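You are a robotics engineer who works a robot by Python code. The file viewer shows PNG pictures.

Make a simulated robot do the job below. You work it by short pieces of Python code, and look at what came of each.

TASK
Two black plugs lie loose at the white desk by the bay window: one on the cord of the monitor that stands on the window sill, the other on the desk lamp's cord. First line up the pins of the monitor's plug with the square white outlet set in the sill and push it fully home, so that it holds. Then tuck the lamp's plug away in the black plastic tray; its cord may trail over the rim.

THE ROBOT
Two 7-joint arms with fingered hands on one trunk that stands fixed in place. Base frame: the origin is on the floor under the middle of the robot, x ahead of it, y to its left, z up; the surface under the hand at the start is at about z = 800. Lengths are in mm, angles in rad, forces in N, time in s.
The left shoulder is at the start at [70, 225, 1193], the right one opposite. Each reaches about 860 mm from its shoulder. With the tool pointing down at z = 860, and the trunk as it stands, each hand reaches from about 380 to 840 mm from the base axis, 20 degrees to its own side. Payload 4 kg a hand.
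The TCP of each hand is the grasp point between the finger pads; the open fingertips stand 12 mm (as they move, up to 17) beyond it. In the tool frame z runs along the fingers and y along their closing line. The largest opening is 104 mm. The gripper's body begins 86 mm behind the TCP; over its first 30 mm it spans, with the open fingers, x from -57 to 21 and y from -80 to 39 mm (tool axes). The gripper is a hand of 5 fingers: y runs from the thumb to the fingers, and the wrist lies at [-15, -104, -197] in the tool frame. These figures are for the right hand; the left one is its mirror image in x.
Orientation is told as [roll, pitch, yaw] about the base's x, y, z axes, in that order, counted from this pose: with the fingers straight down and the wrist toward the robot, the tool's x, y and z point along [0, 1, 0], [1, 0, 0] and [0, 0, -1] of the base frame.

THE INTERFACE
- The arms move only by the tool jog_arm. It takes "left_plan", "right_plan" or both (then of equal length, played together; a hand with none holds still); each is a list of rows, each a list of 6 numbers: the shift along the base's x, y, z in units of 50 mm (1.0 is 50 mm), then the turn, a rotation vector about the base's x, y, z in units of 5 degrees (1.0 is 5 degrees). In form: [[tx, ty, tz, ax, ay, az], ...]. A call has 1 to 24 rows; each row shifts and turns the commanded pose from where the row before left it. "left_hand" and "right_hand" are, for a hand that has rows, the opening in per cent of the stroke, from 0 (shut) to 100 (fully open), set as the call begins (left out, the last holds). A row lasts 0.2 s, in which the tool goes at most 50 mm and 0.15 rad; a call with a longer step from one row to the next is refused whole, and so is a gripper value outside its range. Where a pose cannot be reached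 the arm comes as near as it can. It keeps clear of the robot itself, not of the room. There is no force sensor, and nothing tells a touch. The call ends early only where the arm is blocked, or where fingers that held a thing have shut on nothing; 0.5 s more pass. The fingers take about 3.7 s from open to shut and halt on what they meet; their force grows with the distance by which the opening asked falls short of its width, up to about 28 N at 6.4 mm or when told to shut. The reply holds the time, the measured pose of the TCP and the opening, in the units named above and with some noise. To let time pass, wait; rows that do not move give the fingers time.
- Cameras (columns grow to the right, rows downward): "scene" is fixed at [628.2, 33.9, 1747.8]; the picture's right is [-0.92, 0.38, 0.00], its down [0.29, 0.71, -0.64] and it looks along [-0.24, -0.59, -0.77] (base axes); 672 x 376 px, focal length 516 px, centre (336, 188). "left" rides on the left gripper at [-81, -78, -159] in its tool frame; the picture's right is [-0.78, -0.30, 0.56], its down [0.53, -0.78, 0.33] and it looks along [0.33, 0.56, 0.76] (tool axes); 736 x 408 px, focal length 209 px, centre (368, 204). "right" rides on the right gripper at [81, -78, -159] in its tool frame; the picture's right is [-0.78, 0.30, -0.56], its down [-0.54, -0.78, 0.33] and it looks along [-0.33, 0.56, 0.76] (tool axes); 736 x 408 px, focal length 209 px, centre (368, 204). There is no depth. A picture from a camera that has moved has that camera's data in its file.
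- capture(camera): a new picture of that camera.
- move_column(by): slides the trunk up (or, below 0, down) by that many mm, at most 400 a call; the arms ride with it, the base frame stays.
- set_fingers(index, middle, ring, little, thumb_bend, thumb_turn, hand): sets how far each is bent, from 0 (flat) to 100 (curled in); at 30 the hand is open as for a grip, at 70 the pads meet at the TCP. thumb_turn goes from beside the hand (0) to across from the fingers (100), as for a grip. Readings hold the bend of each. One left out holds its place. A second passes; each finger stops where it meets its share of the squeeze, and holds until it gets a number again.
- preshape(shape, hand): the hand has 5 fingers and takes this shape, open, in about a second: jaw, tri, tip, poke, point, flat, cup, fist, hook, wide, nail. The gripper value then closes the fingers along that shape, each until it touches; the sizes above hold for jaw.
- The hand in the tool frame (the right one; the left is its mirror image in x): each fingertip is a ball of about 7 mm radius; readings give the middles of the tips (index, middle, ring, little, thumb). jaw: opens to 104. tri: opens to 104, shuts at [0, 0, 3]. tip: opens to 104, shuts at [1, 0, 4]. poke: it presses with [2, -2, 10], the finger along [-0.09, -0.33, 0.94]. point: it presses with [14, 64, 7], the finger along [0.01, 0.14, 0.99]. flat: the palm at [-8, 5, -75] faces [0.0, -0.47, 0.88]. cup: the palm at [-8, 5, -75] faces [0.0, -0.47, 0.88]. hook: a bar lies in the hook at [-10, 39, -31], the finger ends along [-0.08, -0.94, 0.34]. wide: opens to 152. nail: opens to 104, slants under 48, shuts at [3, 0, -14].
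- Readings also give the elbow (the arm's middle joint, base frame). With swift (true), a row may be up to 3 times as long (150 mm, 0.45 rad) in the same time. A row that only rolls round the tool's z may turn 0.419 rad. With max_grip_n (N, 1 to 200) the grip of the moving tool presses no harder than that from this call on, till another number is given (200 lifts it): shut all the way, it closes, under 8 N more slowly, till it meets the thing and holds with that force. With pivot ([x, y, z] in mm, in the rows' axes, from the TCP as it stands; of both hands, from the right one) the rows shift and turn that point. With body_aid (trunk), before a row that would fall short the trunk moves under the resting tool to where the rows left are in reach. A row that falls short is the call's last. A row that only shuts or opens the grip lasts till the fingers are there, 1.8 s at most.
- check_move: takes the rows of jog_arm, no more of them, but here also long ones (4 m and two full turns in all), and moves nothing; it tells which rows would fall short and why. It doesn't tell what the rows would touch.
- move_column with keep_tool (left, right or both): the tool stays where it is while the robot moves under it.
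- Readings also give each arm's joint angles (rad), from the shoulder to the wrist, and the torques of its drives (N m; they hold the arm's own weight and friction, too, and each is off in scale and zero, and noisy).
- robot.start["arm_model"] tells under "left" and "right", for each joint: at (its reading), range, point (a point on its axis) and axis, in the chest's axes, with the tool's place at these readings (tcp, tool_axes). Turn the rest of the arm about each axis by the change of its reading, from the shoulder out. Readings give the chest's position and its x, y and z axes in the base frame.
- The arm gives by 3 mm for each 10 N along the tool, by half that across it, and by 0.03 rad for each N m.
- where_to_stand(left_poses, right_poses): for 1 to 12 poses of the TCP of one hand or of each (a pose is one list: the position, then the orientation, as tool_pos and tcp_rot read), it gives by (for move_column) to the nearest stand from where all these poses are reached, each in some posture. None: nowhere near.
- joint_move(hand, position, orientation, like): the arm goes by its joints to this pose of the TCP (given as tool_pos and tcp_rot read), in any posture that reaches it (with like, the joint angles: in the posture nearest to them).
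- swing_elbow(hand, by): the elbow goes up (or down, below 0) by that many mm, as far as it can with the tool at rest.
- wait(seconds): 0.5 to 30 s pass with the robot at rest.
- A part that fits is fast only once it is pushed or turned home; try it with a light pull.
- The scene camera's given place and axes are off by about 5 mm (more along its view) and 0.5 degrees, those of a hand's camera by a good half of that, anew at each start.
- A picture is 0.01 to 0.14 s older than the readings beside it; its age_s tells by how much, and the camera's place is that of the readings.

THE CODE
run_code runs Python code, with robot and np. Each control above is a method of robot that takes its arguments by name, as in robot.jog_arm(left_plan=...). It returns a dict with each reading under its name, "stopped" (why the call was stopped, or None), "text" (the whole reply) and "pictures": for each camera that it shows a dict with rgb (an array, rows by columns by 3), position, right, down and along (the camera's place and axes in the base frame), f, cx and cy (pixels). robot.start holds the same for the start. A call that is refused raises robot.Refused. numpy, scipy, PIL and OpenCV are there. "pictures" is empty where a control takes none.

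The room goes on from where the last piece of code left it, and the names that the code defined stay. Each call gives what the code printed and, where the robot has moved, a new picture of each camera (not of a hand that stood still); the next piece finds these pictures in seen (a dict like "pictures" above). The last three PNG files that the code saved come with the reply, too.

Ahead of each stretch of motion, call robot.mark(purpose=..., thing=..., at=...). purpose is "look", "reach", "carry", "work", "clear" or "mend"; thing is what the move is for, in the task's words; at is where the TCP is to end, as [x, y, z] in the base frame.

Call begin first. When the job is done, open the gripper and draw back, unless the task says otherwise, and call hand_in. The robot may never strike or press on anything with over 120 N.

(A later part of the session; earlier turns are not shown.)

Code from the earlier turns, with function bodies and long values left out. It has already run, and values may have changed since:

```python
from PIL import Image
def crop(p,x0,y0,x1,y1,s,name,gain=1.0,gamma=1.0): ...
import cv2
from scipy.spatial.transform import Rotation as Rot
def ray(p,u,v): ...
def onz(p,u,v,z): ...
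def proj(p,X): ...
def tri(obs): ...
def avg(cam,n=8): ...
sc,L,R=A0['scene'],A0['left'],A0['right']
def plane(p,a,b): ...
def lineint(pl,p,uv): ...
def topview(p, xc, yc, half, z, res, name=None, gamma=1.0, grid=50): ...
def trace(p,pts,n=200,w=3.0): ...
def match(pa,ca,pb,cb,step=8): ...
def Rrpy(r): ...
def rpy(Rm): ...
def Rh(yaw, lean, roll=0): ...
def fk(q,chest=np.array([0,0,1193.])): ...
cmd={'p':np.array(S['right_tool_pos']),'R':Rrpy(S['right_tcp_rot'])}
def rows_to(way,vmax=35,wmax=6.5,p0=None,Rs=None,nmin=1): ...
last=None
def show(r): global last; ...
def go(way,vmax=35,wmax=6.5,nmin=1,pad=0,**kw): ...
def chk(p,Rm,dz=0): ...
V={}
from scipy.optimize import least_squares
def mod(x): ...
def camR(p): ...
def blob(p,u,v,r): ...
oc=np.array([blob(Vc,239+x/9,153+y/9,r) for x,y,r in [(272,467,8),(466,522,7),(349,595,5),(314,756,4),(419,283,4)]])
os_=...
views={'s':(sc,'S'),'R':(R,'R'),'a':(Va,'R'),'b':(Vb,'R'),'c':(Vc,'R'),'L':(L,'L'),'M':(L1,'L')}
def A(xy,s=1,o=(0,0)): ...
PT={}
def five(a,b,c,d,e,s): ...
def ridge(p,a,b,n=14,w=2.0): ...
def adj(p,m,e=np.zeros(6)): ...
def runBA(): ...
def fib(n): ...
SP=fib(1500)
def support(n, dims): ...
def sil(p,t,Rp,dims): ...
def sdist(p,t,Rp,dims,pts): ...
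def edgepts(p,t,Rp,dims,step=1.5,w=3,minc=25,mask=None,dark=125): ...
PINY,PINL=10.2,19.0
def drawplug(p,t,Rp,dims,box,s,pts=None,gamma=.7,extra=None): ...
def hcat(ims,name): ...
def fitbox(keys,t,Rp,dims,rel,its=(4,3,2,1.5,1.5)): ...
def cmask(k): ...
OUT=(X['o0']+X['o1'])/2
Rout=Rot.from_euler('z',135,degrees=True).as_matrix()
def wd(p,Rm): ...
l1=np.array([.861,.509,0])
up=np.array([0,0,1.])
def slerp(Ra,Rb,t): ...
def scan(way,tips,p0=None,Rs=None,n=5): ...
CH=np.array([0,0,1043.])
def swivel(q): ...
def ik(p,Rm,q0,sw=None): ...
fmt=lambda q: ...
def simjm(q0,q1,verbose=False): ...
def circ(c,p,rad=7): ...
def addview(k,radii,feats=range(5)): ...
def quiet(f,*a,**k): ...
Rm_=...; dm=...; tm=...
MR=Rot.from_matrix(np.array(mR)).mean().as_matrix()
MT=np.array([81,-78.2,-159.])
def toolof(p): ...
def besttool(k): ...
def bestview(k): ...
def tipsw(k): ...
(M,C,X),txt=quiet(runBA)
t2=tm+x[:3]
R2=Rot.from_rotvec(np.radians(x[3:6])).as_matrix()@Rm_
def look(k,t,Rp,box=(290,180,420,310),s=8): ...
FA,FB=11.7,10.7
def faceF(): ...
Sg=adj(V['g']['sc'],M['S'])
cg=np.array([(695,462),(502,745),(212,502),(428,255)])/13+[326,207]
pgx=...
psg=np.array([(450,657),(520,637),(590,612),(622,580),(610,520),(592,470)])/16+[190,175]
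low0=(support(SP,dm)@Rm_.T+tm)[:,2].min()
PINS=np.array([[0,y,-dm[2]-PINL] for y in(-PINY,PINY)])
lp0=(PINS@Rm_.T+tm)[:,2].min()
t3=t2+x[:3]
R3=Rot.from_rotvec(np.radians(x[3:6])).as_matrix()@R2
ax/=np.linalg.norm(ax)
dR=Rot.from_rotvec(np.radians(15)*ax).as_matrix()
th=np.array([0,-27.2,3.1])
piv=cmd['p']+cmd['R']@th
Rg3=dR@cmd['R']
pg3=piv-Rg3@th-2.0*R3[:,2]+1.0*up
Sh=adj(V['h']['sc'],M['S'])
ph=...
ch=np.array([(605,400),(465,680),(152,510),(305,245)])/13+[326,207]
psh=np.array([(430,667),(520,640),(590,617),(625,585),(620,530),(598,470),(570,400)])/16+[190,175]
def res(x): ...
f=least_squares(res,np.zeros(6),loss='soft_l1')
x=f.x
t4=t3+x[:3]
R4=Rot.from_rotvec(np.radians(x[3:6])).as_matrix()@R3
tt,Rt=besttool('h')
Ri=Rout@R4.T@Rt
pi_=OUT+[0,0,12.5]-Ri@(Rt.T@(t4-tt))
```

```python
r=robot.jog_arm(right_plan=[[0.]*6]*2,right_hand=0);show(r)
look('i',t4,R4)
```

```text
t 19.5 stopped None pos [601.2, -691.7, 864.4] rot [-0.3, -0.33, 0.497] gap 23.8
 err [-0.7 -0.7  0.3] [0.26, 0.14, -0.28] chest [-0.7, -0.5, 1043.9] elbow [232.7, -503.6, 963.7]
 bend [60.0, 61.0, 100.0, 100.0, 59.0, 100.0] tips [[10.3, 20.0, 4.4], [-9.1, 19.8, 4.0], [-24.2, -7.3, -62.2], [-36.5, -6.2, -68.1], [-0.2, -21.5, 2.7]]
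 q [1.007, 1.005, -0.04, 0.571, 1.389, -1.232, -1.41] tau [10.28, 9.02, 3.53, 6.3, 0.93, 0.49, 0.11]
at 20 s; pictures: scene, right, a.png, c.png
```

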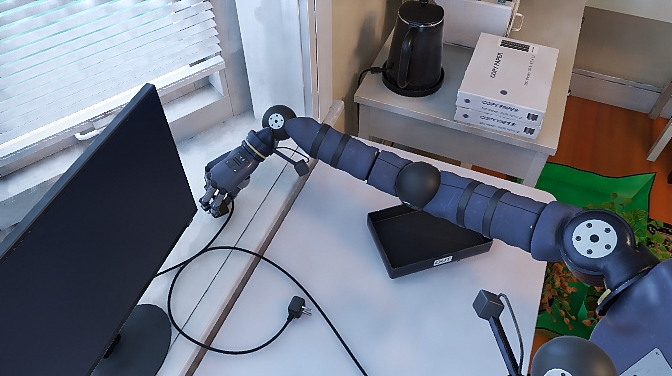

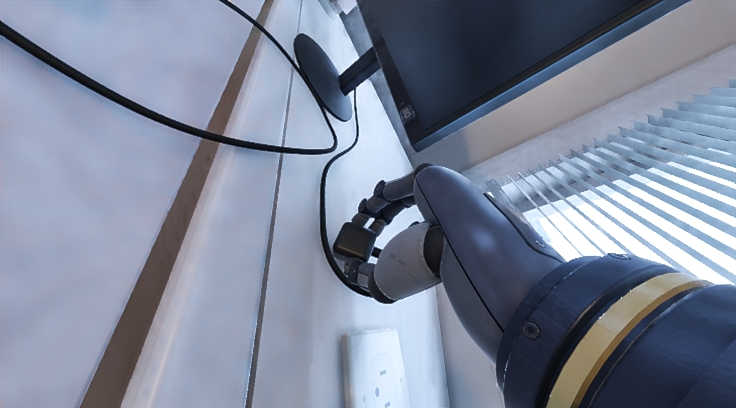

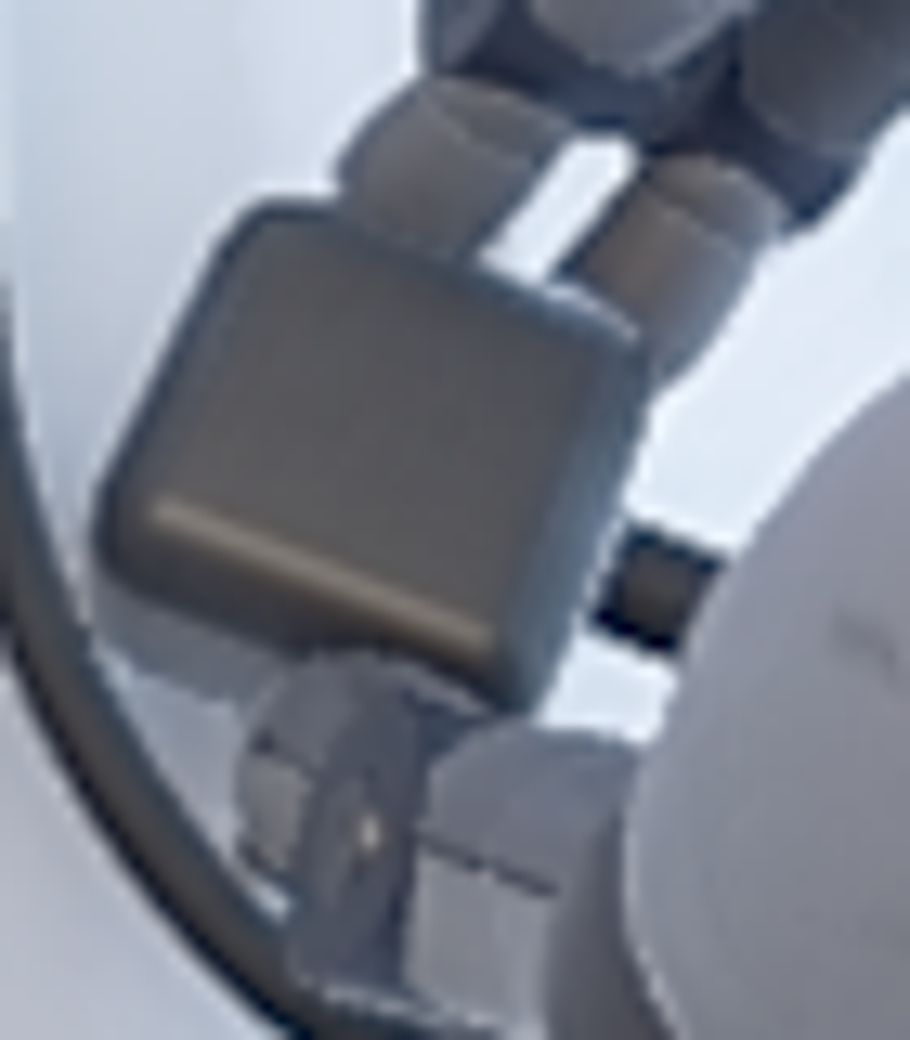

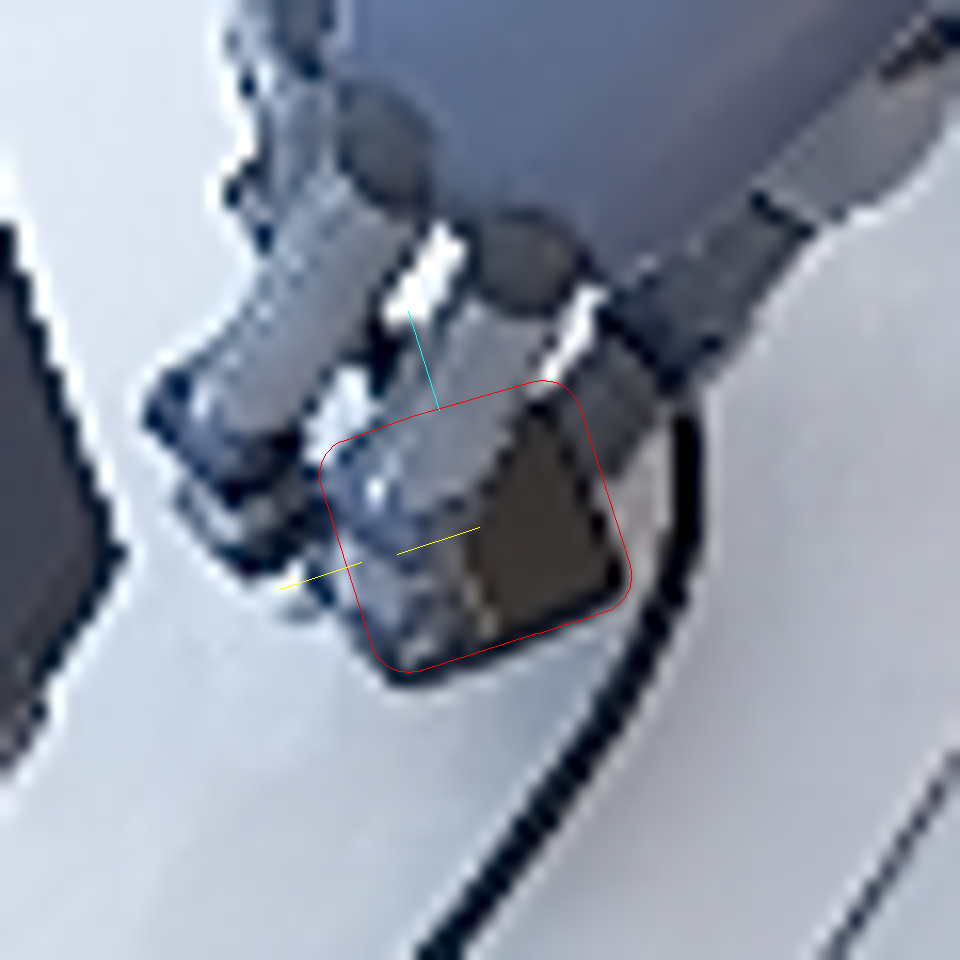

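```python
def toolcam():
    q=dict(V['i']);q['position']=MT;q['right'],q['down'],q['along']=MR.T;return adj(q,M['R'])
TC=toolcam()
pi1=np.array([(92,520),(112,450),(160,355),(215,255),(262,203),(310,200),(500,268),(535,283),(645,425),(620,495),(580,625),(550,695),(230,700),(170,678),(115,650)])/13+[326,207]
ci=np.array([(600,345),(497,640),(152,507),(275,235)])/13+[326,207]
th_,Rh_=Rt.T@(t4-tt),Rt.T@R4
def res(x):
    Rn=Rot.from_rotvec(np.radians(x[3:6])).as_matrix()@Rh_;t=th_+x[:3]
    return np.r_[sdist(TC,t,Rn,dm,pi1)/.4,(proj(TC,faceF()@Rn.T+t)-ci).ravel()/1.,x[:3]/2]
f=least_squares(res,np.zeros(6),loss='soft_l1');x=f.x
th_=th_+x[:3];Rh_=Rot.from_rotvec(np.radians(x[3:6])).as_matrix()@Rh_
print(x,th_,Rh_.T.round(2).tolist(),'tips',(np.array(last['right_fingertips'])[[0,1,4]]-th_)@Rh_)
OUT=(X['o0']+X['o1'])/2
Ri=Rout@Rh_.T;pi_=OUT+[0,0,12.6]-Ri@th_;print(pi_,wd(pi_,Ri),np.degrees(Rot.from_matrix(Ri@cmd['R'].T).as_rotvec()))
Rs=cmd['R']
way=[(cmd['p']+22*up-5*l1,Rs),(np.array([570,-715,905.]),slerp(Rs,Ri,.25)),(np.array([548,-738,910.]),slerp(Rs,Ri,.55))]
way2=[(np.array([543,-772,905.]),slerp(Rs,Ri,.8)),(pi_+33*up,Ri)]
scan(way+way2,np.r_[PINS@Rh_.T+th_],n=3)
print(robot.check_move(right_plan=rows_to(way+way2+[(pi_,Ri)],100,12))['text'])
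robot.mark(purpose="carry",thing="the monitor's plug",at=[float(a) for a in pi_+21*up])
r=go(way,vmax=11,wmax=7)
def look(k):
    V[k]=avg('right',12);V[k]['r']=last;V[k]['sc']=avg('scene',3);c=adj(bestview(k),M['R']);C[k]=c
    tt,Rt=besttool(k);t,Rp=tt+Rt@th_,Rt@Rh_;s_=adj(V[k]['sc'],M['S']);u,v=proj(s_,t).astype(int)
    drawplug(c,t,Rp,dm,(320,207,396,287),13,gamma=.55).save('a.png')
    drawplug(s_,t,Rp,dm,(u-30,v-30,u+30,v+30),16).save('c.png');print('scene box',u-30,v-30)
look('j')
```

```text
[ 0.6  1.  -0.6  4.2 -0.9 -5.5] [ 2.9 -0.6  7.6] [[-0.87, -0.04, -0.49], [-0.01, 1.0, -0.06], [0.49, -0.04, -0.87]] tips [[ -5.7  20.7   5.6]
 [ 11.4  20.7  -3.6]
 [  5.8 -20.6   3.6]]
[ 553.5 -794.7  856.9] 632.1399280740109 [  60.3  -33.1 -141.1]
[ 600.4 -691.9  871.4] wrist 625 cord 22 mon 29 low 833
[ 599.  -692.7  878.8] wrist 625 cord 16 mon 29 low 840
[ 597.6 -693.6  886.1] wrist 625 cord 9 mon 28 low 847
[ 588.4 -700.7  892.4] wrist 600 cord 3 mon 42 low 853
[ 579.2 -707.9  898.7] wrist 576 cord 5 mon 59 low 858
[ 570. -715.  905.] wrist 554 cord 2 mon 78 low 863
[ 562.7 -722.7  906.7] wrist 533 cord 14 mon 99 low 863
[ 555.3 -730.3  908.3] wrist 519 cord 22 mon 122 low 864
[ 548. -738.  910.] wrist 514 cord 30 mon 119 low 865
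[ 546.3 -749.3  908.3] wrist 523 cord 38 mon 93 low 863
[ 544.7 -760.7  906.7] wrist 538 cord 45 mon 68 low 861
[ 543. -772.  905.] wrist 559 cord 53 mon 54 low 860
[ 546.5 -779.6  900. ] wrist 581 cord 57 mon 50 low 855
[ 550.  -787.1  895. ] wrist 606 cord 61 mon 60 low 850
[ 553.5 -794.7  889.9] wrist 632 cord 67 mon 59 low 846
every row is in reach
right fingertips at the last pose, as now bent (base frame): [[548.0, -817.0, 858.0], [536.0, -806.0, 848.0], [519.0, -756.0, 901.0], [509.0, -747.0, 900.0], [569.0, -781.0, 855.0]]
t 23.2 stopped None pos [549.2, -737.7, 909.9] rot [0.348, -0.442, -1.156] gap 20.3
 err [ 1.2  0.3 -0.1] [0.12, -0.22, -0.26] chest [-0.4, -0.4, 1044.0] elbow [161.0, -497.6, 876.3]
 bend [60.0, 61.0, 100.0, 100.0, 59.0, 100.0] tips [[10.2, 20.0, 3.8], [-8.7, 19.1, 4.1], [-25.3, -3.5, -64.8], [-37.1, -4.4, -71.4], [0.1, -21.8, 3.8]]
 q [0.391, 0.953, 0.347, 1.415, 0.269, -1.079, 0.792] tau [7.12, 15.52, 6.3, 5.88, -1.35, 0.97, 0.1]
scene box 201 141
at 23 s; pictures: scene, right, a.png, c.png
```

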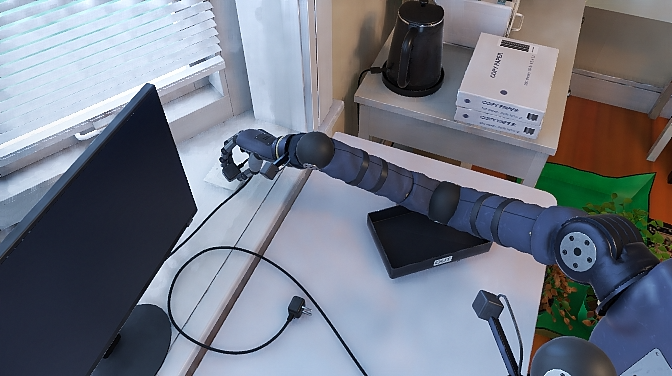

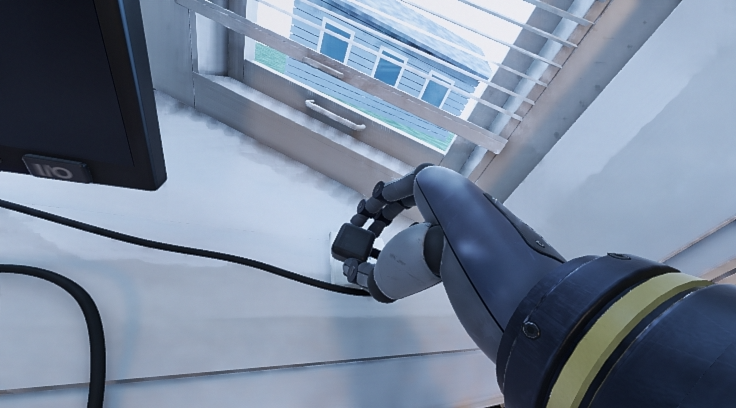

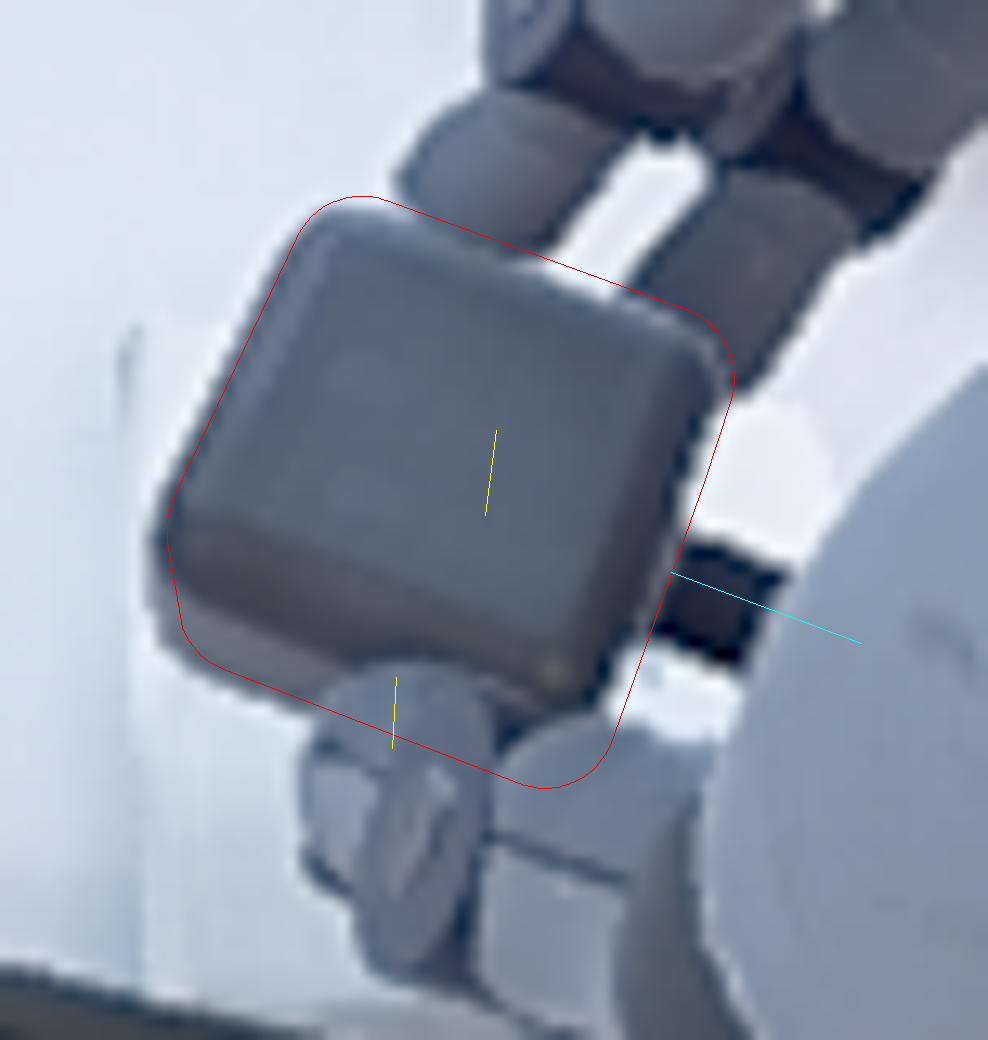

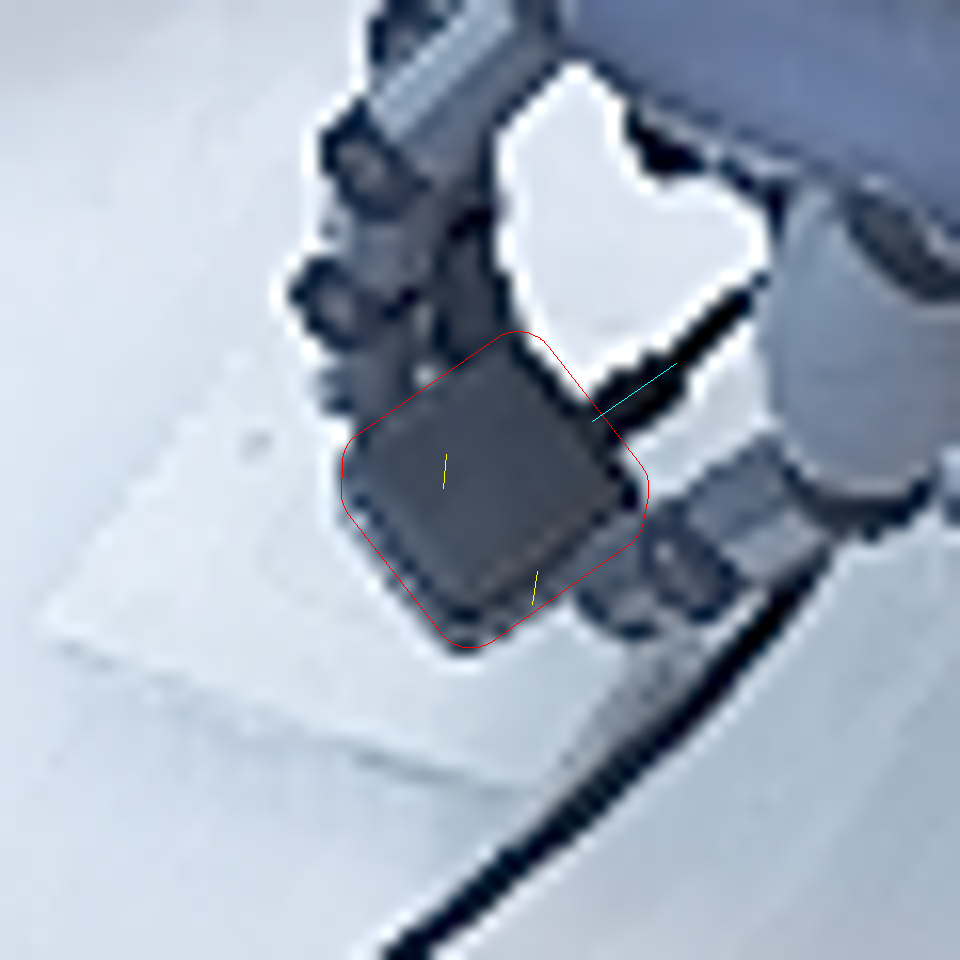

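```python
def simarm(q,way,p,Rm,ch=CH,n=40):
    q=np.array(q,float);out=[]
    for p1,R1 in way:
        for t in np.linspace(0,1,n+1)[1:]:
            pt,Rt=p+t*(p1-p),slerp(Rm,R1,t)
            for it in range(2):
                f0,Ra,P=fk(q,ch);J=np.zeros((6,7))
                for i in range(7):
                    d=np.zeros(7);d[i]=1e-5;f1,Rb,_=fk(q+d,ch);J[:,i]=np.r_[(f1-f0)/1000,Rot.from_matrix(Rb@Ra.T).as_rotvec()]/1e-5
                q+=np.linalg.pinv(J)@np.r_[(pt-f0)/1000,Rot.from_matrix(Rt@Ra.T).as_rotvec()]
            if round(t*n)%10==0: out.append((q.copy(),fk(q,ch)[2]))
        p,Rm=p1,R1
    return out
o=simarm(V['i']['r']['right_joint angles'],way,pg3,Rg3);print(fmt(o[-1][0]),o[-1][1][3],last['right_elbow'])
for q,P in simarm(last['right_joint angles'],way2,cmd['p'],cmd['R']): print(fmt(q),P[3],P[5])
d=np.abs(V['j']['sc']['rgb']-sc['rgb']).mean(2);Image.fromarray(np.clip(d*3,0,255).astype(np.uint8)).resize((1344,752)).save('a.png')
crop(V['j'],320,207,396,287,13,'b.png',gamma=.8,gain=1.6)
```

```text
[0.41, 0.92, 0.38, 1.41, 0.25, -1.09, 0.74] [ 165.  -491.7  872.8] [161.0, -497.6, 876.3]
[0.47, 0.92, 0.31, 1.38, 0.14, -1.16, 0.93] [ 175.9 -490.8  878. ] [ 418.8 -609.7 1031. ]
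[0.56, 0.89, 0.28, 1.33, 0.02, -1.24, 1.06] [ 195.6 -483.7  880.5] [ 434.9 -608.  1034.8]
[0.66, 0.86, 0.24, 1.25, -0.09, -1.32, 1.18] [ 216.1 -477.   887.3] [ 452.2 -609.5 1039.9]
[0.77, 0.83, 0.2, 1.15, -0.19, -1.38, 1.3] [ 237.  -470.8  898.8] [ 470.  -614.3 1045.9]
[0.87, 0.8, 0.17, 1.04, -0.27, -1.41, 1.41] [ 255.7 -464.7  912.1] [ 487.9 -619.5 1048.6]
[0.98, 0.78, 0.13, 0.91, -0.35, -1.44, 1.51] [ 273.9 -459.2  930.4] [ 505.6 -627.  1051.7]
[1.11, 0.76, 0.1, 0.73, -0.42, -1.44, 1.63] [ 291.4 -454.2  956.2] [ 522.7 -636.6 1055. ]
[1.3, 0.75, 0.05, 0.46, -0.5, -1.4, 1.77] [ 307.9 -449.7  997.9] [ 539.  -648.3 1058.5]
at 23 s; pictures: a.png, b.png
```

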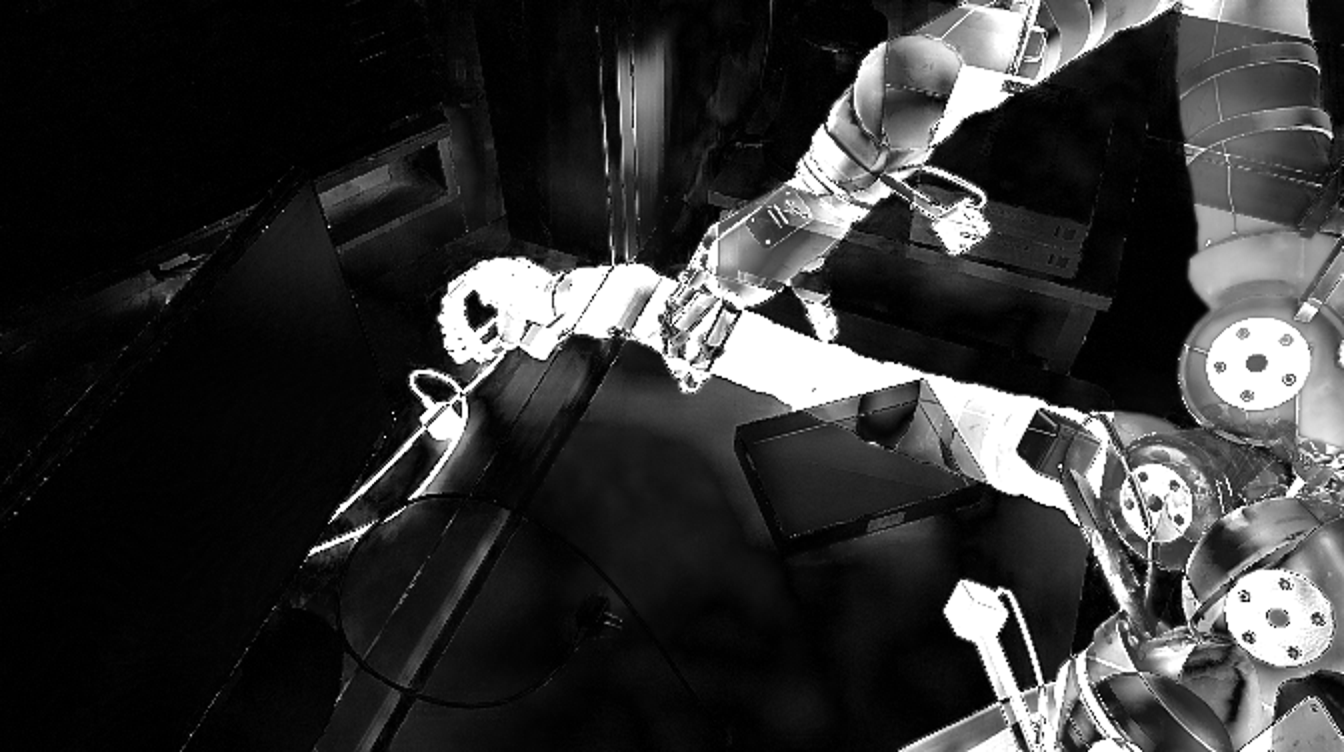

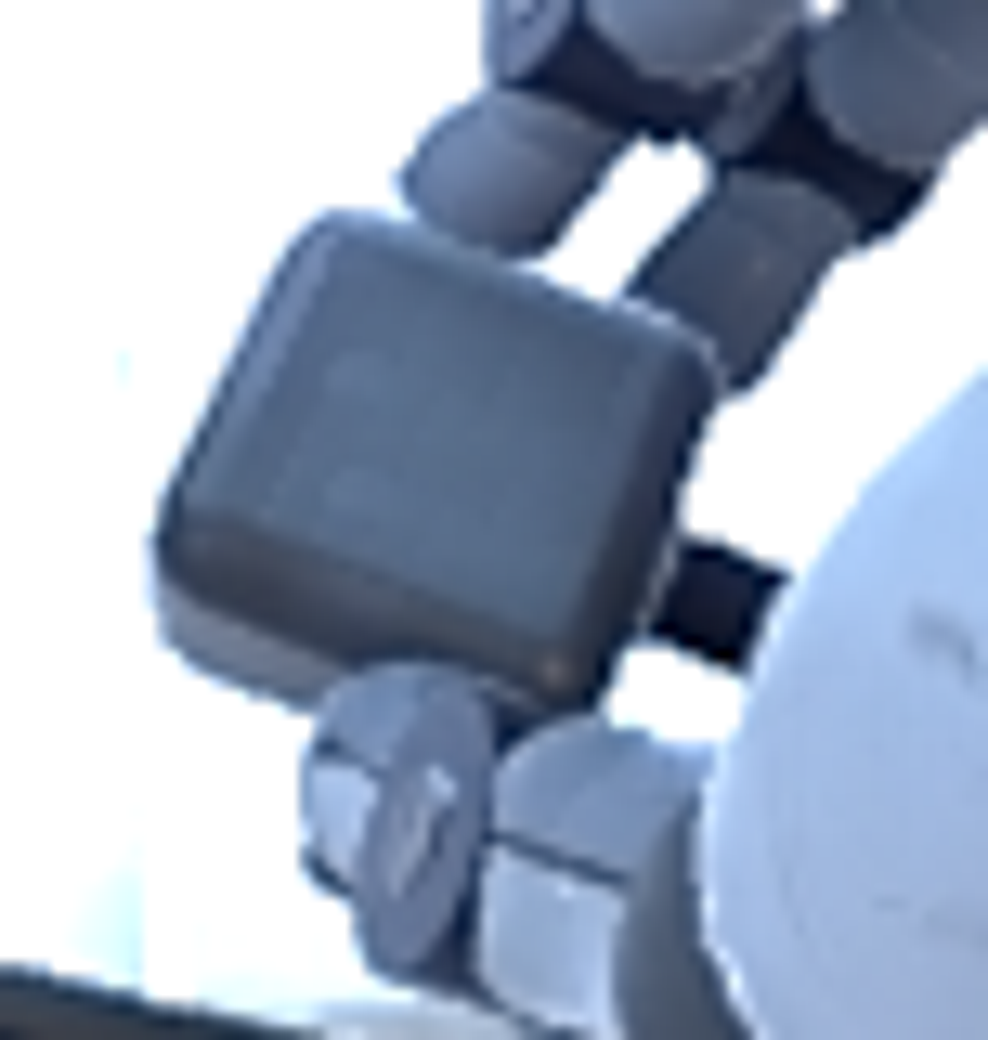

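```python
th_=th_+[0.5,0,1.2]
pi_=OUT+[0,0,12.6]-Ri@th_
r=go([(np.array([549,-762,906.]),slerp(Rs,Ri,.8)),(pi_+32*up,Ri)],vmax=8,wmax=6.5)
look('k')
Ck=C['k'];print(proj(Ck,np.array([X['o%d'%i] for i in range(5)])))
crop(Ck,290,180,420,310,8,'b.png',gamma=1.3)
```

```text
t 26.0 stopped None pos [553.6, -794.1, 889.2] rot [0.514, 0.04, -2.32] gap 19.9
 err [ 0.9 -0.1 -0.5] [-0.06, 0.12, -0.08] chest [0.8, -0.6, 1041.5] elbow [308.1, -448.3, 991.7]
 bend [60.0, 61.0, 100.0, 100.0, 59.0, 100.0] tips [[10.2, 20.0, 3.8], [-8.7, 19.1, 4.1], [-25.3, -3.5, -64.8], [-37.1, -4.4, -71.4], [-0.5, -20.5, 2.9]]
 q [1.279, 0.745, 0.058, 0.492, -0.501, -1.415, 1.766] tau [12.21, 3.98, 0.8, 7.35, -1.12, 0.55, 0.16]
scene box 194 129
[[349.2 267.3]
 [356.5 250.4]
 [363.  262.5]
 [378.4 268.4]
 [328.9 249.3]]
at 26 s; pictures: scene, right, a.png, c.png, b.png
```

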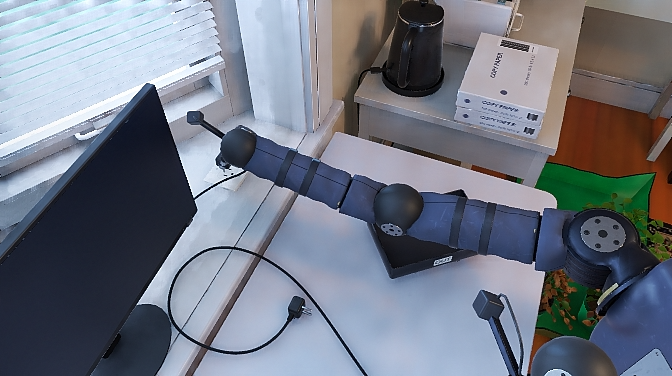

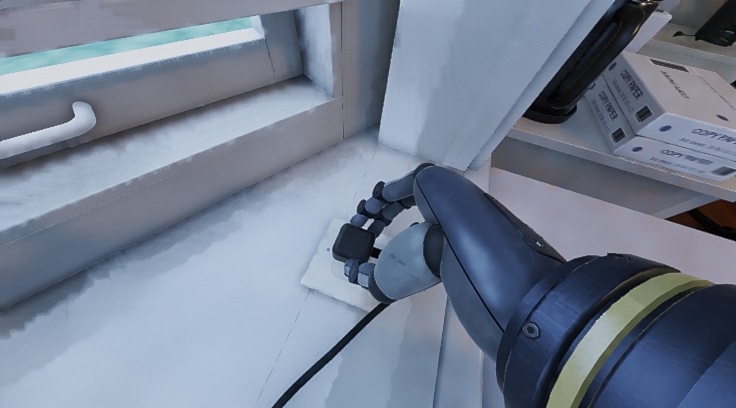

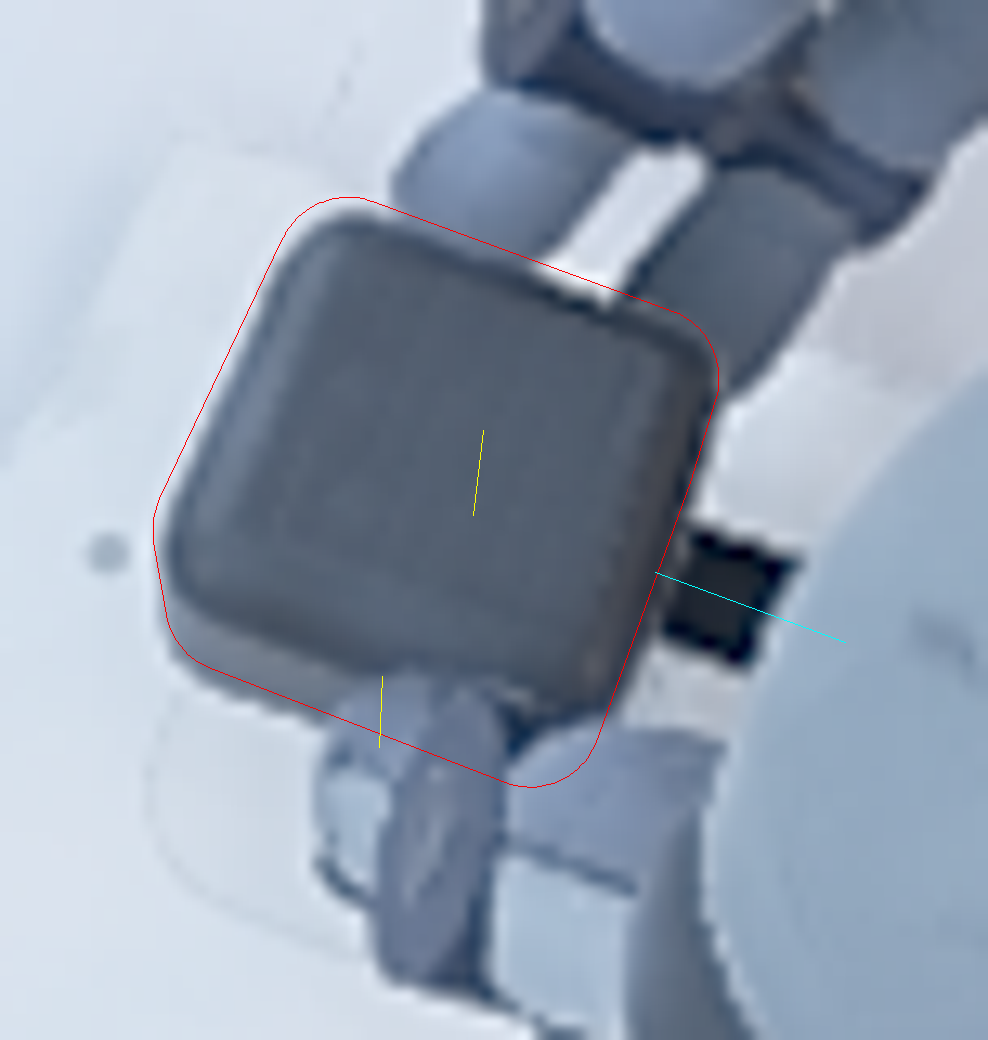

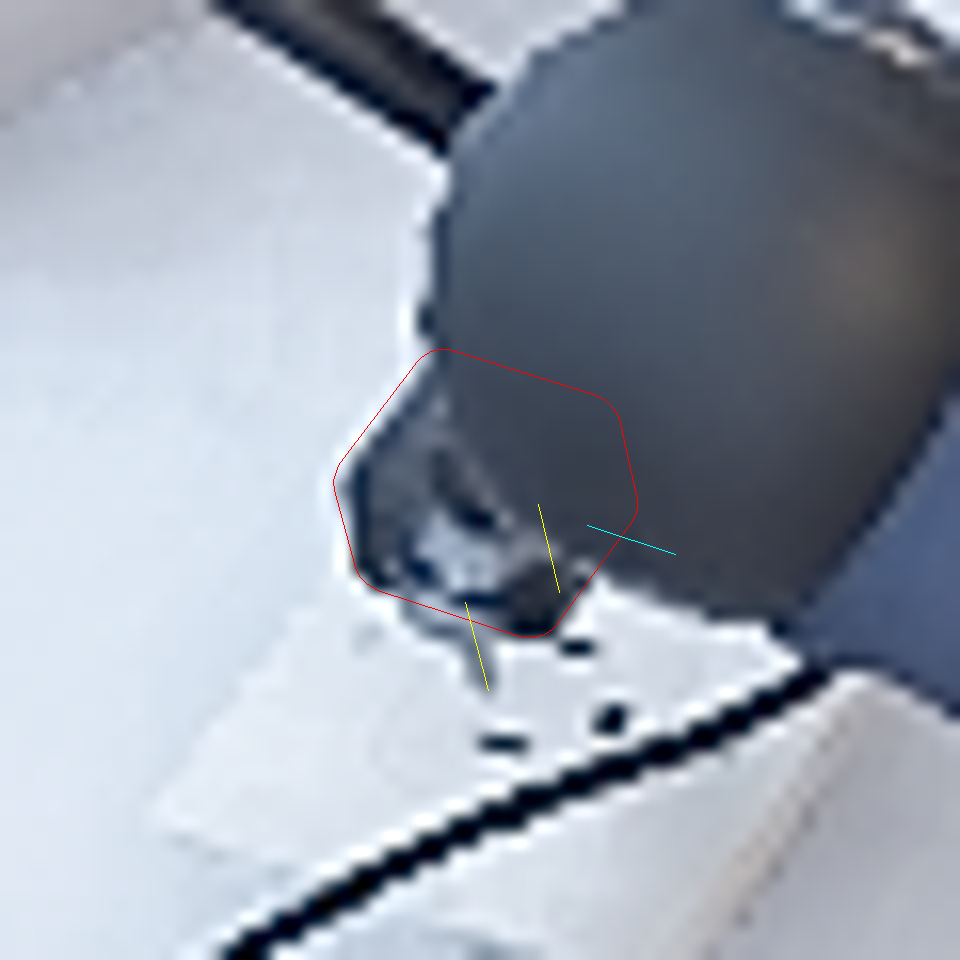

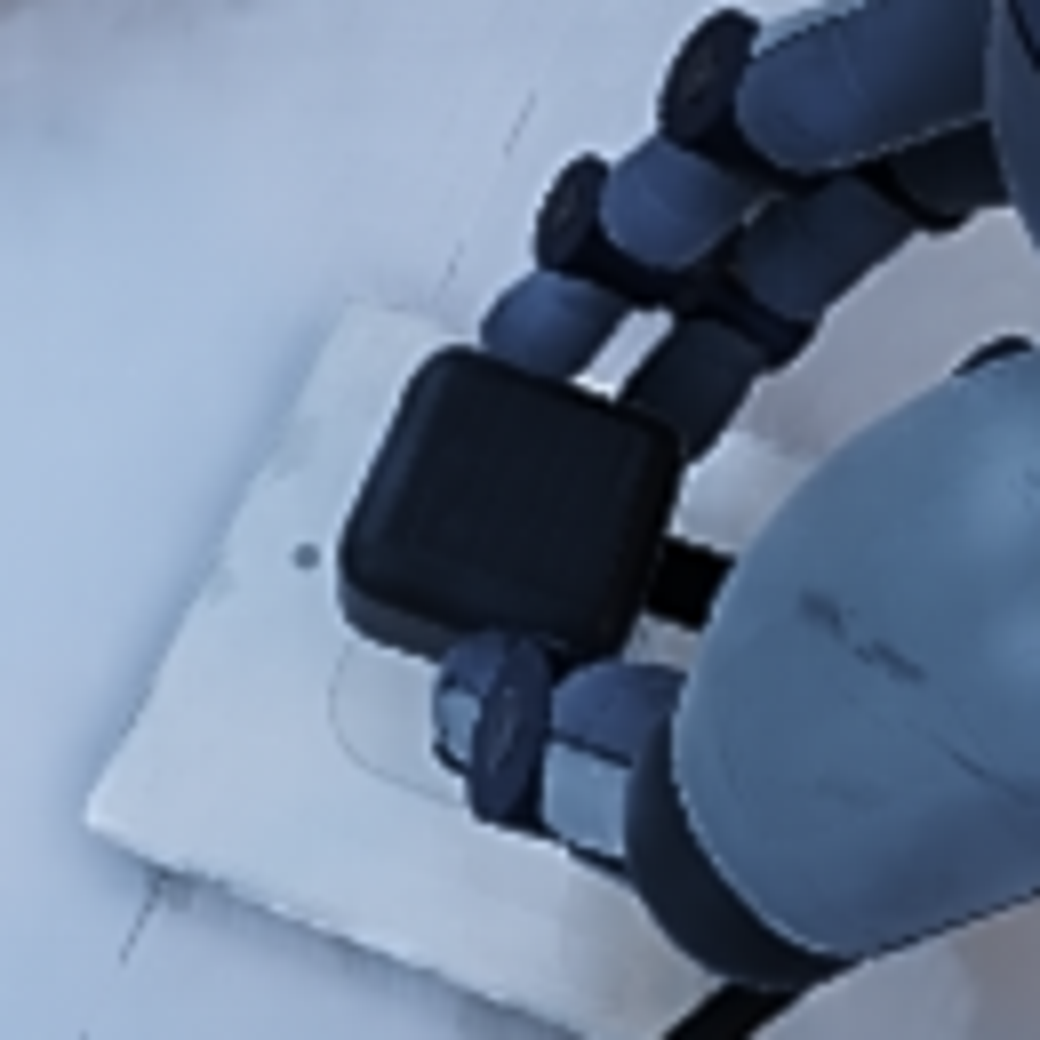

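```python
r_=V['k']['r'];s_=V['k']['sc'];V['k']=avg('right',30);V['k']['r']=r_;V['k']['sc']=avg('scene',8)
def stretch(p,box,s,lo,hi):
    x0,y0,x1,y1=box;g=np.asarray(p['rgb'],np.float32).mean(2)[y0:y1,x0:x1]
    g=cv2.resize(g,None,fx=s,fy=s,interpolation=cv2.INTER_CUBIC)
    return Image.fromarray((np.clip((g-lo)/(hi-lo),0,1)*255).astype(np.uint8)).convert('RGB')
print(V['k']['rgb'][240,355])
stretch(V['k'],(326,217,386,272),17,25,60).save('a.png')
Sk=adj(V['k']['sc'],M['S']);crop(Sk,210,150,245,185,28,'b.png',gamma=1.3)
b4=blob(V['k'],328.2,249.5,3.2);print(b4-proj(C['k'],X['o4']))
print(toolof(V['k'])[0],r_['right_tool_pos'],fk(r_['right_joint angles'],CH)[0],cmd['p'])
print(np.asarray(Sk['rgb']).mean(2)[165:179,219:231].round().astype(int))
print(np.asarray(sc['rgb']).mean(2)[165:179,219:231].round().astype(int))
```

```text
[34.2 43.7 58.6]
[-0.5  0.2]
[ 553.6 -794.3  887.8] [553.6, -794.1, 889.2] [ 552.2 -793.5  889.5] [ 552.7 -794.   889.7]
[[ 80  41  70 184 129 142  53  24  24  31  45  28]
 [ 90 166 144  43  14  15  16  30  25  26  34 189]
 [107 118 168 157 134  72  41  16  19  13 103 246]
 [229 122  68  75 116 116  58  10  11  26 213 237]
 [225 240 227 155  80 135 248 224 227 187  17  12]
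 [218 206 216 243 105 106 221 201 201 209 228 239]
 [215 209 215 226 134  80 199 198 203 200 204 205]
 [208 214 214 218 219 158 211 202 202 200 200 203]
 [214 213 213 214 215 221 209 203 206 203 204 214]
 [216 214 208 211 196 197 243 232 217 207 204 221]
 [211 208 206 213 182  37  12  37 187 208 209 218]
 [214 214 210 211 221 236 243 177 224 231 248 183]
 [214 216 212 213 212 211 226 249 211 177  18   9]
 [208 206 213 219 231 252 223  21   9   7   7  11]]
[[224 224 224 225 225 217 216 219 220 220 218 218]
 [224 224 224 226 211 219 218 218 218 218 218 218]
 [227 225 224 221 217 219 220 219 221 221 223 221]
 [225 228 227 217 222 219 219 219 227 220 239 252]
 [225 226 214 220 219 220 219 221 230 126  12  14]
 [225 215 220 222 219 220 219 219 224 238 250 251]
 [222 218 220 219 219 219 219 219 219 220 221 221]
 [214 220 220 220 217 218 218 218 219 219 218 223]
 [220 219 218 220 221 223 221 218 221 218 219 239]
 [220 219 218 221 206 213 252 246 230 219 219 241]
 [220 219 218 225 192  42  13  44 205 221 218 226]
 [220 218 218 219 230 246 251 190 230 219 218 217]
 [218 221 221 218 220 218 221 223 221 219 219 219]
 [216 212 218 221 218 218 218 220 217 217 219 219]]
at 26 s; pictures: a.png, b.png
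```

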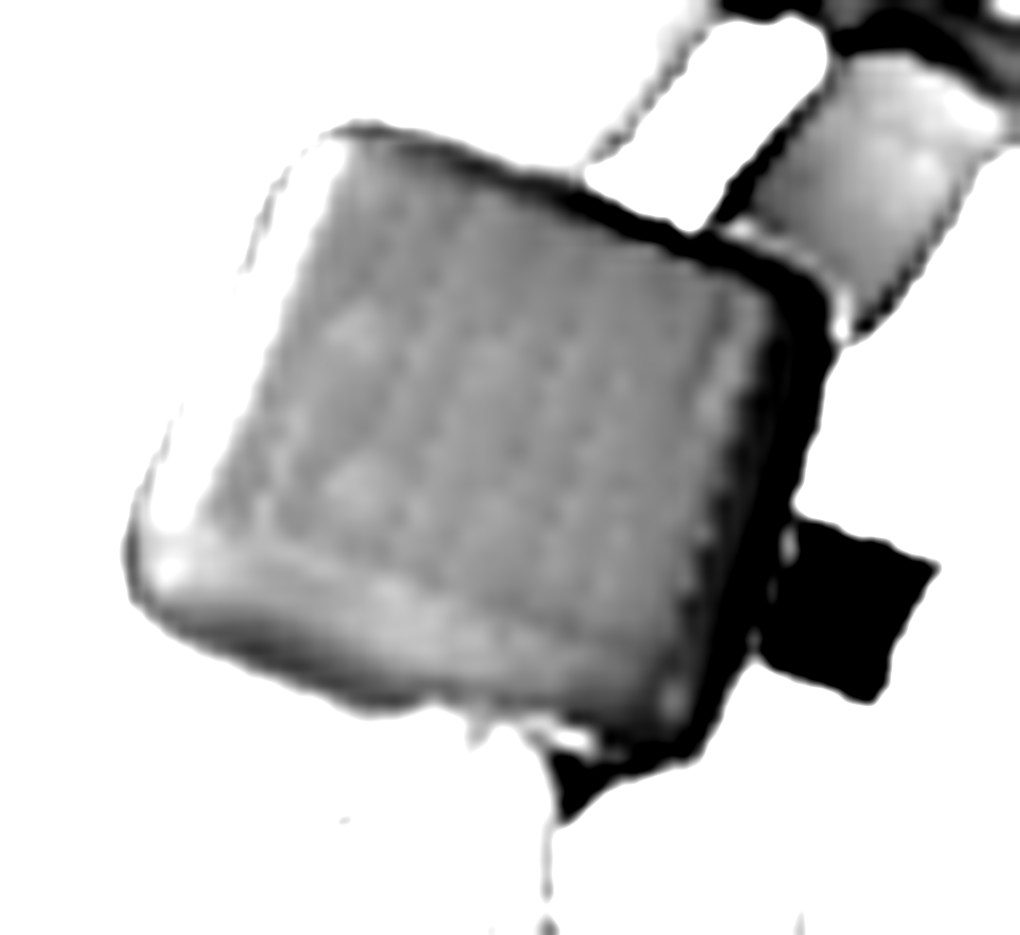

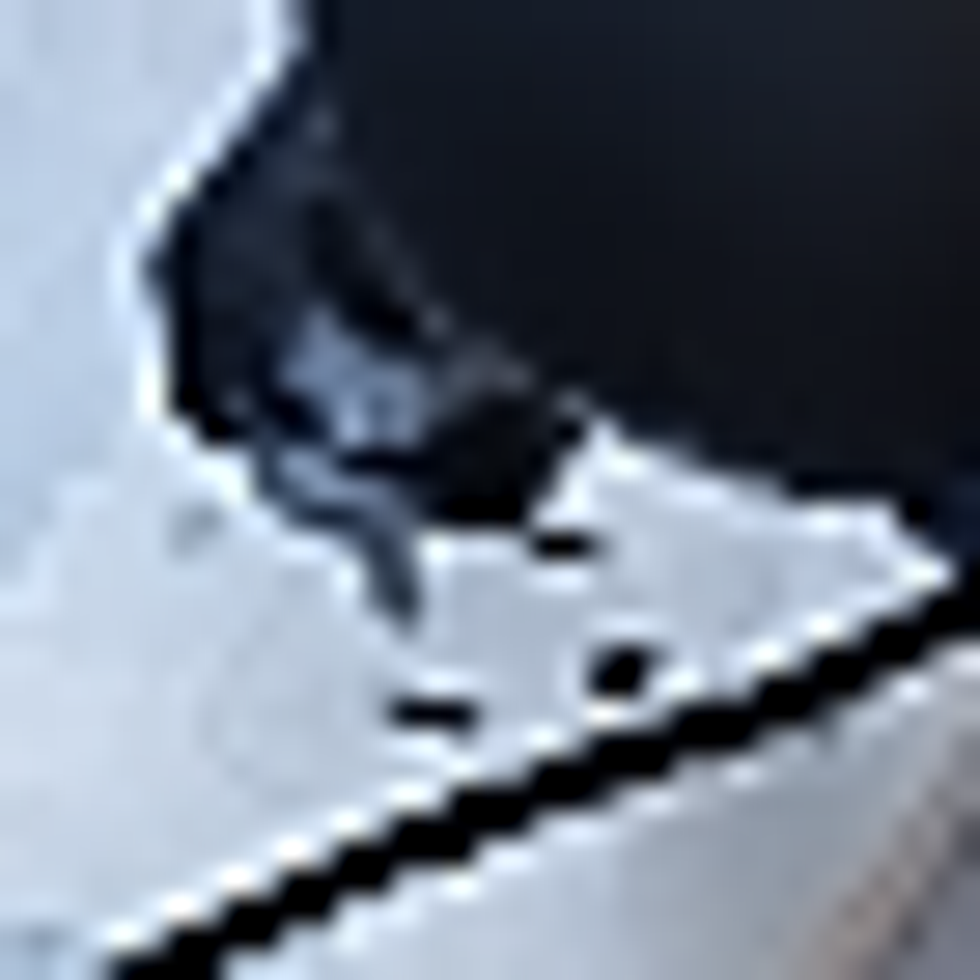

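```python
views['k']=(bestview('k'),'R');PT['o4']['k']=(b4,.15)
PT['hand']['k']=(A((80,107)),4)
(M,C,X),txt=quiet(runBA);print('\n'.join(txt.split('\n')[:7]))
TC=toolcam();Ck=C['k'];Sk=adj(V['k']['sc'],M['S'])
OZ=np.mean([X['o%d'%i][2] for i in range(5)])
O=np.array([onz(C['c'],*oc[i],OZ) for i in range(5)]);print(O,'slot mid',(O[0]+O[1])/2,'screw mid',(O[3]+O[4])/2,np.linalg.norm(O[0]-O[1]),np.degrees(np.arctan2(*(O[3]-O[4])[1::-1])),np.degrees(np.arctan2(*(O[0]-O[1])[1::-1])))
sb=np.mean([blob(sc,*os_[i],2.4)-proj(Sk,O[i]) for i in range(5)],0);print('scene bias',sb.round(2).tolist(),'k bias',(b4-proj(Ck,O[4])).round(2).tolist())
def linedist(p,a,b,pts):
    a,b=proj(p,a),proj(p,b);d=(b-a)/np.linalg.norm(b-a);e=np.atleast_2d(pts)-a;return e[:,0]*d[1]-e[:,1]*d[0]
tt,Rt=besttool('k');tk,Rk=tt+Rt@th_,Rt@Rh_
bl=np.array([(290,545),(450,585),(600,628)])/17+[326,217]
relc=np.array([(778,589),(906,635)])/17+[326,217]
pin=np.array([(224.0,170.5),(224.2,171.5)])-sb;pint=np.array([224.45,172.6])-sb
mk=lambda c:(c[0]>344.5 and c[1]>260.5) or (349<c[0]<361 and c[1]<230) or (c[0]>367.5 and c[1]<239)
ms_=lambda c:not(c[0]<218.5 and c[1]>154 or (226<c[0]<229.3 and c[1]>166))
for w in(2,1.2,1.2):
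    Ek=edgepts(Ck,tk,Rk,dm,1,w,mask=mk,dark=160);Es=edgepts(Sk,tk,Rk,dm,1,w*.7,mask=ms_,dark=160)
    def res(x):
        Rn=Rot.from_rotvec(np.radians(x[3:6])).as_matrix()@Rk;t=tk+x[:3];W=lambda P:np.array(P,float)@Rn.T+t;F=W(faceF())
        return np.r_[(sdist(Ck,t,Rn,dm,Ek)-x[6])/.4,sdist(Sk,t,Rn,dm,Es-sb)/.6,linedist(Ck,F[1],F[2],bl)/.6,linedist(Ck,W([16,0,1.7]),W([30,0,1.7]),relc)/.4,
            (proj(Ck,W([29.7,0,1.7]))-relc[1])/.6,linedist(Sk,W([0,-PINY,-13]),W([0,-PINY,-31]),pin)/.3,(proj(Sk,W([0,-PINY,-31.5]))-pint)/.5,x[6]/.4,((Rt.T@(t-tt))[1]+.7)/.8]
    f=least_squares(res,np.zeros(7),loss='soft_l1');x=f.x;tk=tk+x[:3];Rk=Rot.from_rotvec(np.radians(x[3:6])).as_matrix()@Rk
print('sd',np.sqrt(np.diag(np.linalg.inv(f.jac.T@f.jac))),'bias',x[6],f.fun[-15:])
print(tk,Rot.from_matrix(Rk).as_euler('ZYX',degrees=True),'pins',PINS@Rk.T+tk,'in tool',Rt.T@(tk-tt))
hcat([drawplug(Ck,tk,Rk,dm,(320,212,390,277),12,np.r_[Ek,bl,relc],extra=[np.r_[faceF(),faceF()[:1]]@Rk.T+tk]),drawplug(Sk,tk,Rk,dm,(210,150,245,185),18,np.r_[Es,pin])],'a.png')
```

```text
{'S': [-4.04, -0.28, 4.98, -0.21, 0.11, 0.08], 'R': [3.47, -1.16, 4.71, -0.09, -0.06, 0.15], 'L': [-0.69, 0.26, 0.08, 0.13, -0.01, -0.13]} sd [4.42, 3.79, 3.66, 0.19, 0.23, 0.23, 1.48, 0.94, 1.83, 0.13, 0.11, 0.15, 2.15, 1.89, 2.68, 0.23, 0.21, 0.21, 1.35, 2.7, 0.16] seam [-600.9  827.6   44.9] cost 18.61479451367123
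o0 [ 566.1 -791.4  839.2] [0.8 1.1 2.8] {'c': [0.0, 0.0], 's': [-0.0, 0.1], 'd': [0.0, -0.0], 'e': [0.2, 0.0], 'f': [-0.1, -0.0]}
o1 [ 551.5 -805.3  839.7] [0.7 1.2 2.8] {'c': [0.0, -0.0], 's': [0.2, -0.0], 'd': [-0.0, 0.1], 'e': [0.1, -0.0], 'f': [-0.1, -0.0]}
o2 [ 550.3 -790.1  838.9] [0.7 1.1 2.8] {'c': [-0.0, -0.0], 's': [0.1, 0.0], 'd': [0.0, 0.1], 'e': [-0.0, 0.1], 'f': [0.1, -0.1]}
o3 [ 537.6 -777.4  839. ] [0.6 0.9 2.7] {'c': [-0.0, -0.0], 's': [-0.2, -0.1], 'b': [-0.0, 0.2], 'd': [-0.2, 0.0], 'e': [-0.1, 0.0], 'f': [0.2, 0.1]}
o4 [ 579.1 -818.7  839.7] [0.8 1.2 3. ] {'c': [0.0, -0.0], 's': [-0.0, 0.1], 'd': [-0.0, -0.0], 'e': [0.0, -0.1], 'f': [-0.0, 0.0], 'k': [0.0, -0.0]}
rel [ 612.2 -703.8  875. ] [0.9 0.8 2.5] {'c': [-0.2, 0.2], 'b': [0.1, -0.4], 's': [0.1, 0.6], 'd': [-0.0, 0.2], 'e': [0.1, 0.2]}
[[ 566.2 -791.4  839.3]
 [ 551.5 -805.5  839.3]
 [ 550.2 -789.8  839.3]
 [ 537.5 -777.3  839.3]
 [ 579.3 -818.9  839.3]] slot mid [ 558.8 -798.5  839.3] screw mid [ 558.4 -798.1  839.3] 20.349114045600135 135.03102155192857 44.050537710087596
scene bias [-0.01, -0.03] k bias [0.18, 0.04]
sd [0.2 0.3 0.9 1.  0.7 0.4 0.1] bias 0.27233775429704987 [ 0.3 -0.2  0.2 -1.5 -2.6 -0.   0.1  9.2  3.4  0.1  0.1 -0.1  0.3  0.7  0.1]
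[ 558.6 -797.7  881.7] [136.2   2.   -1.4] pins [[ 567.  -790.6  850.3]
 [ 552.9 -805.3  849.8]] in tool [ 2.1 -0.6  9.6]
at 26 s; pictures: a.png
```

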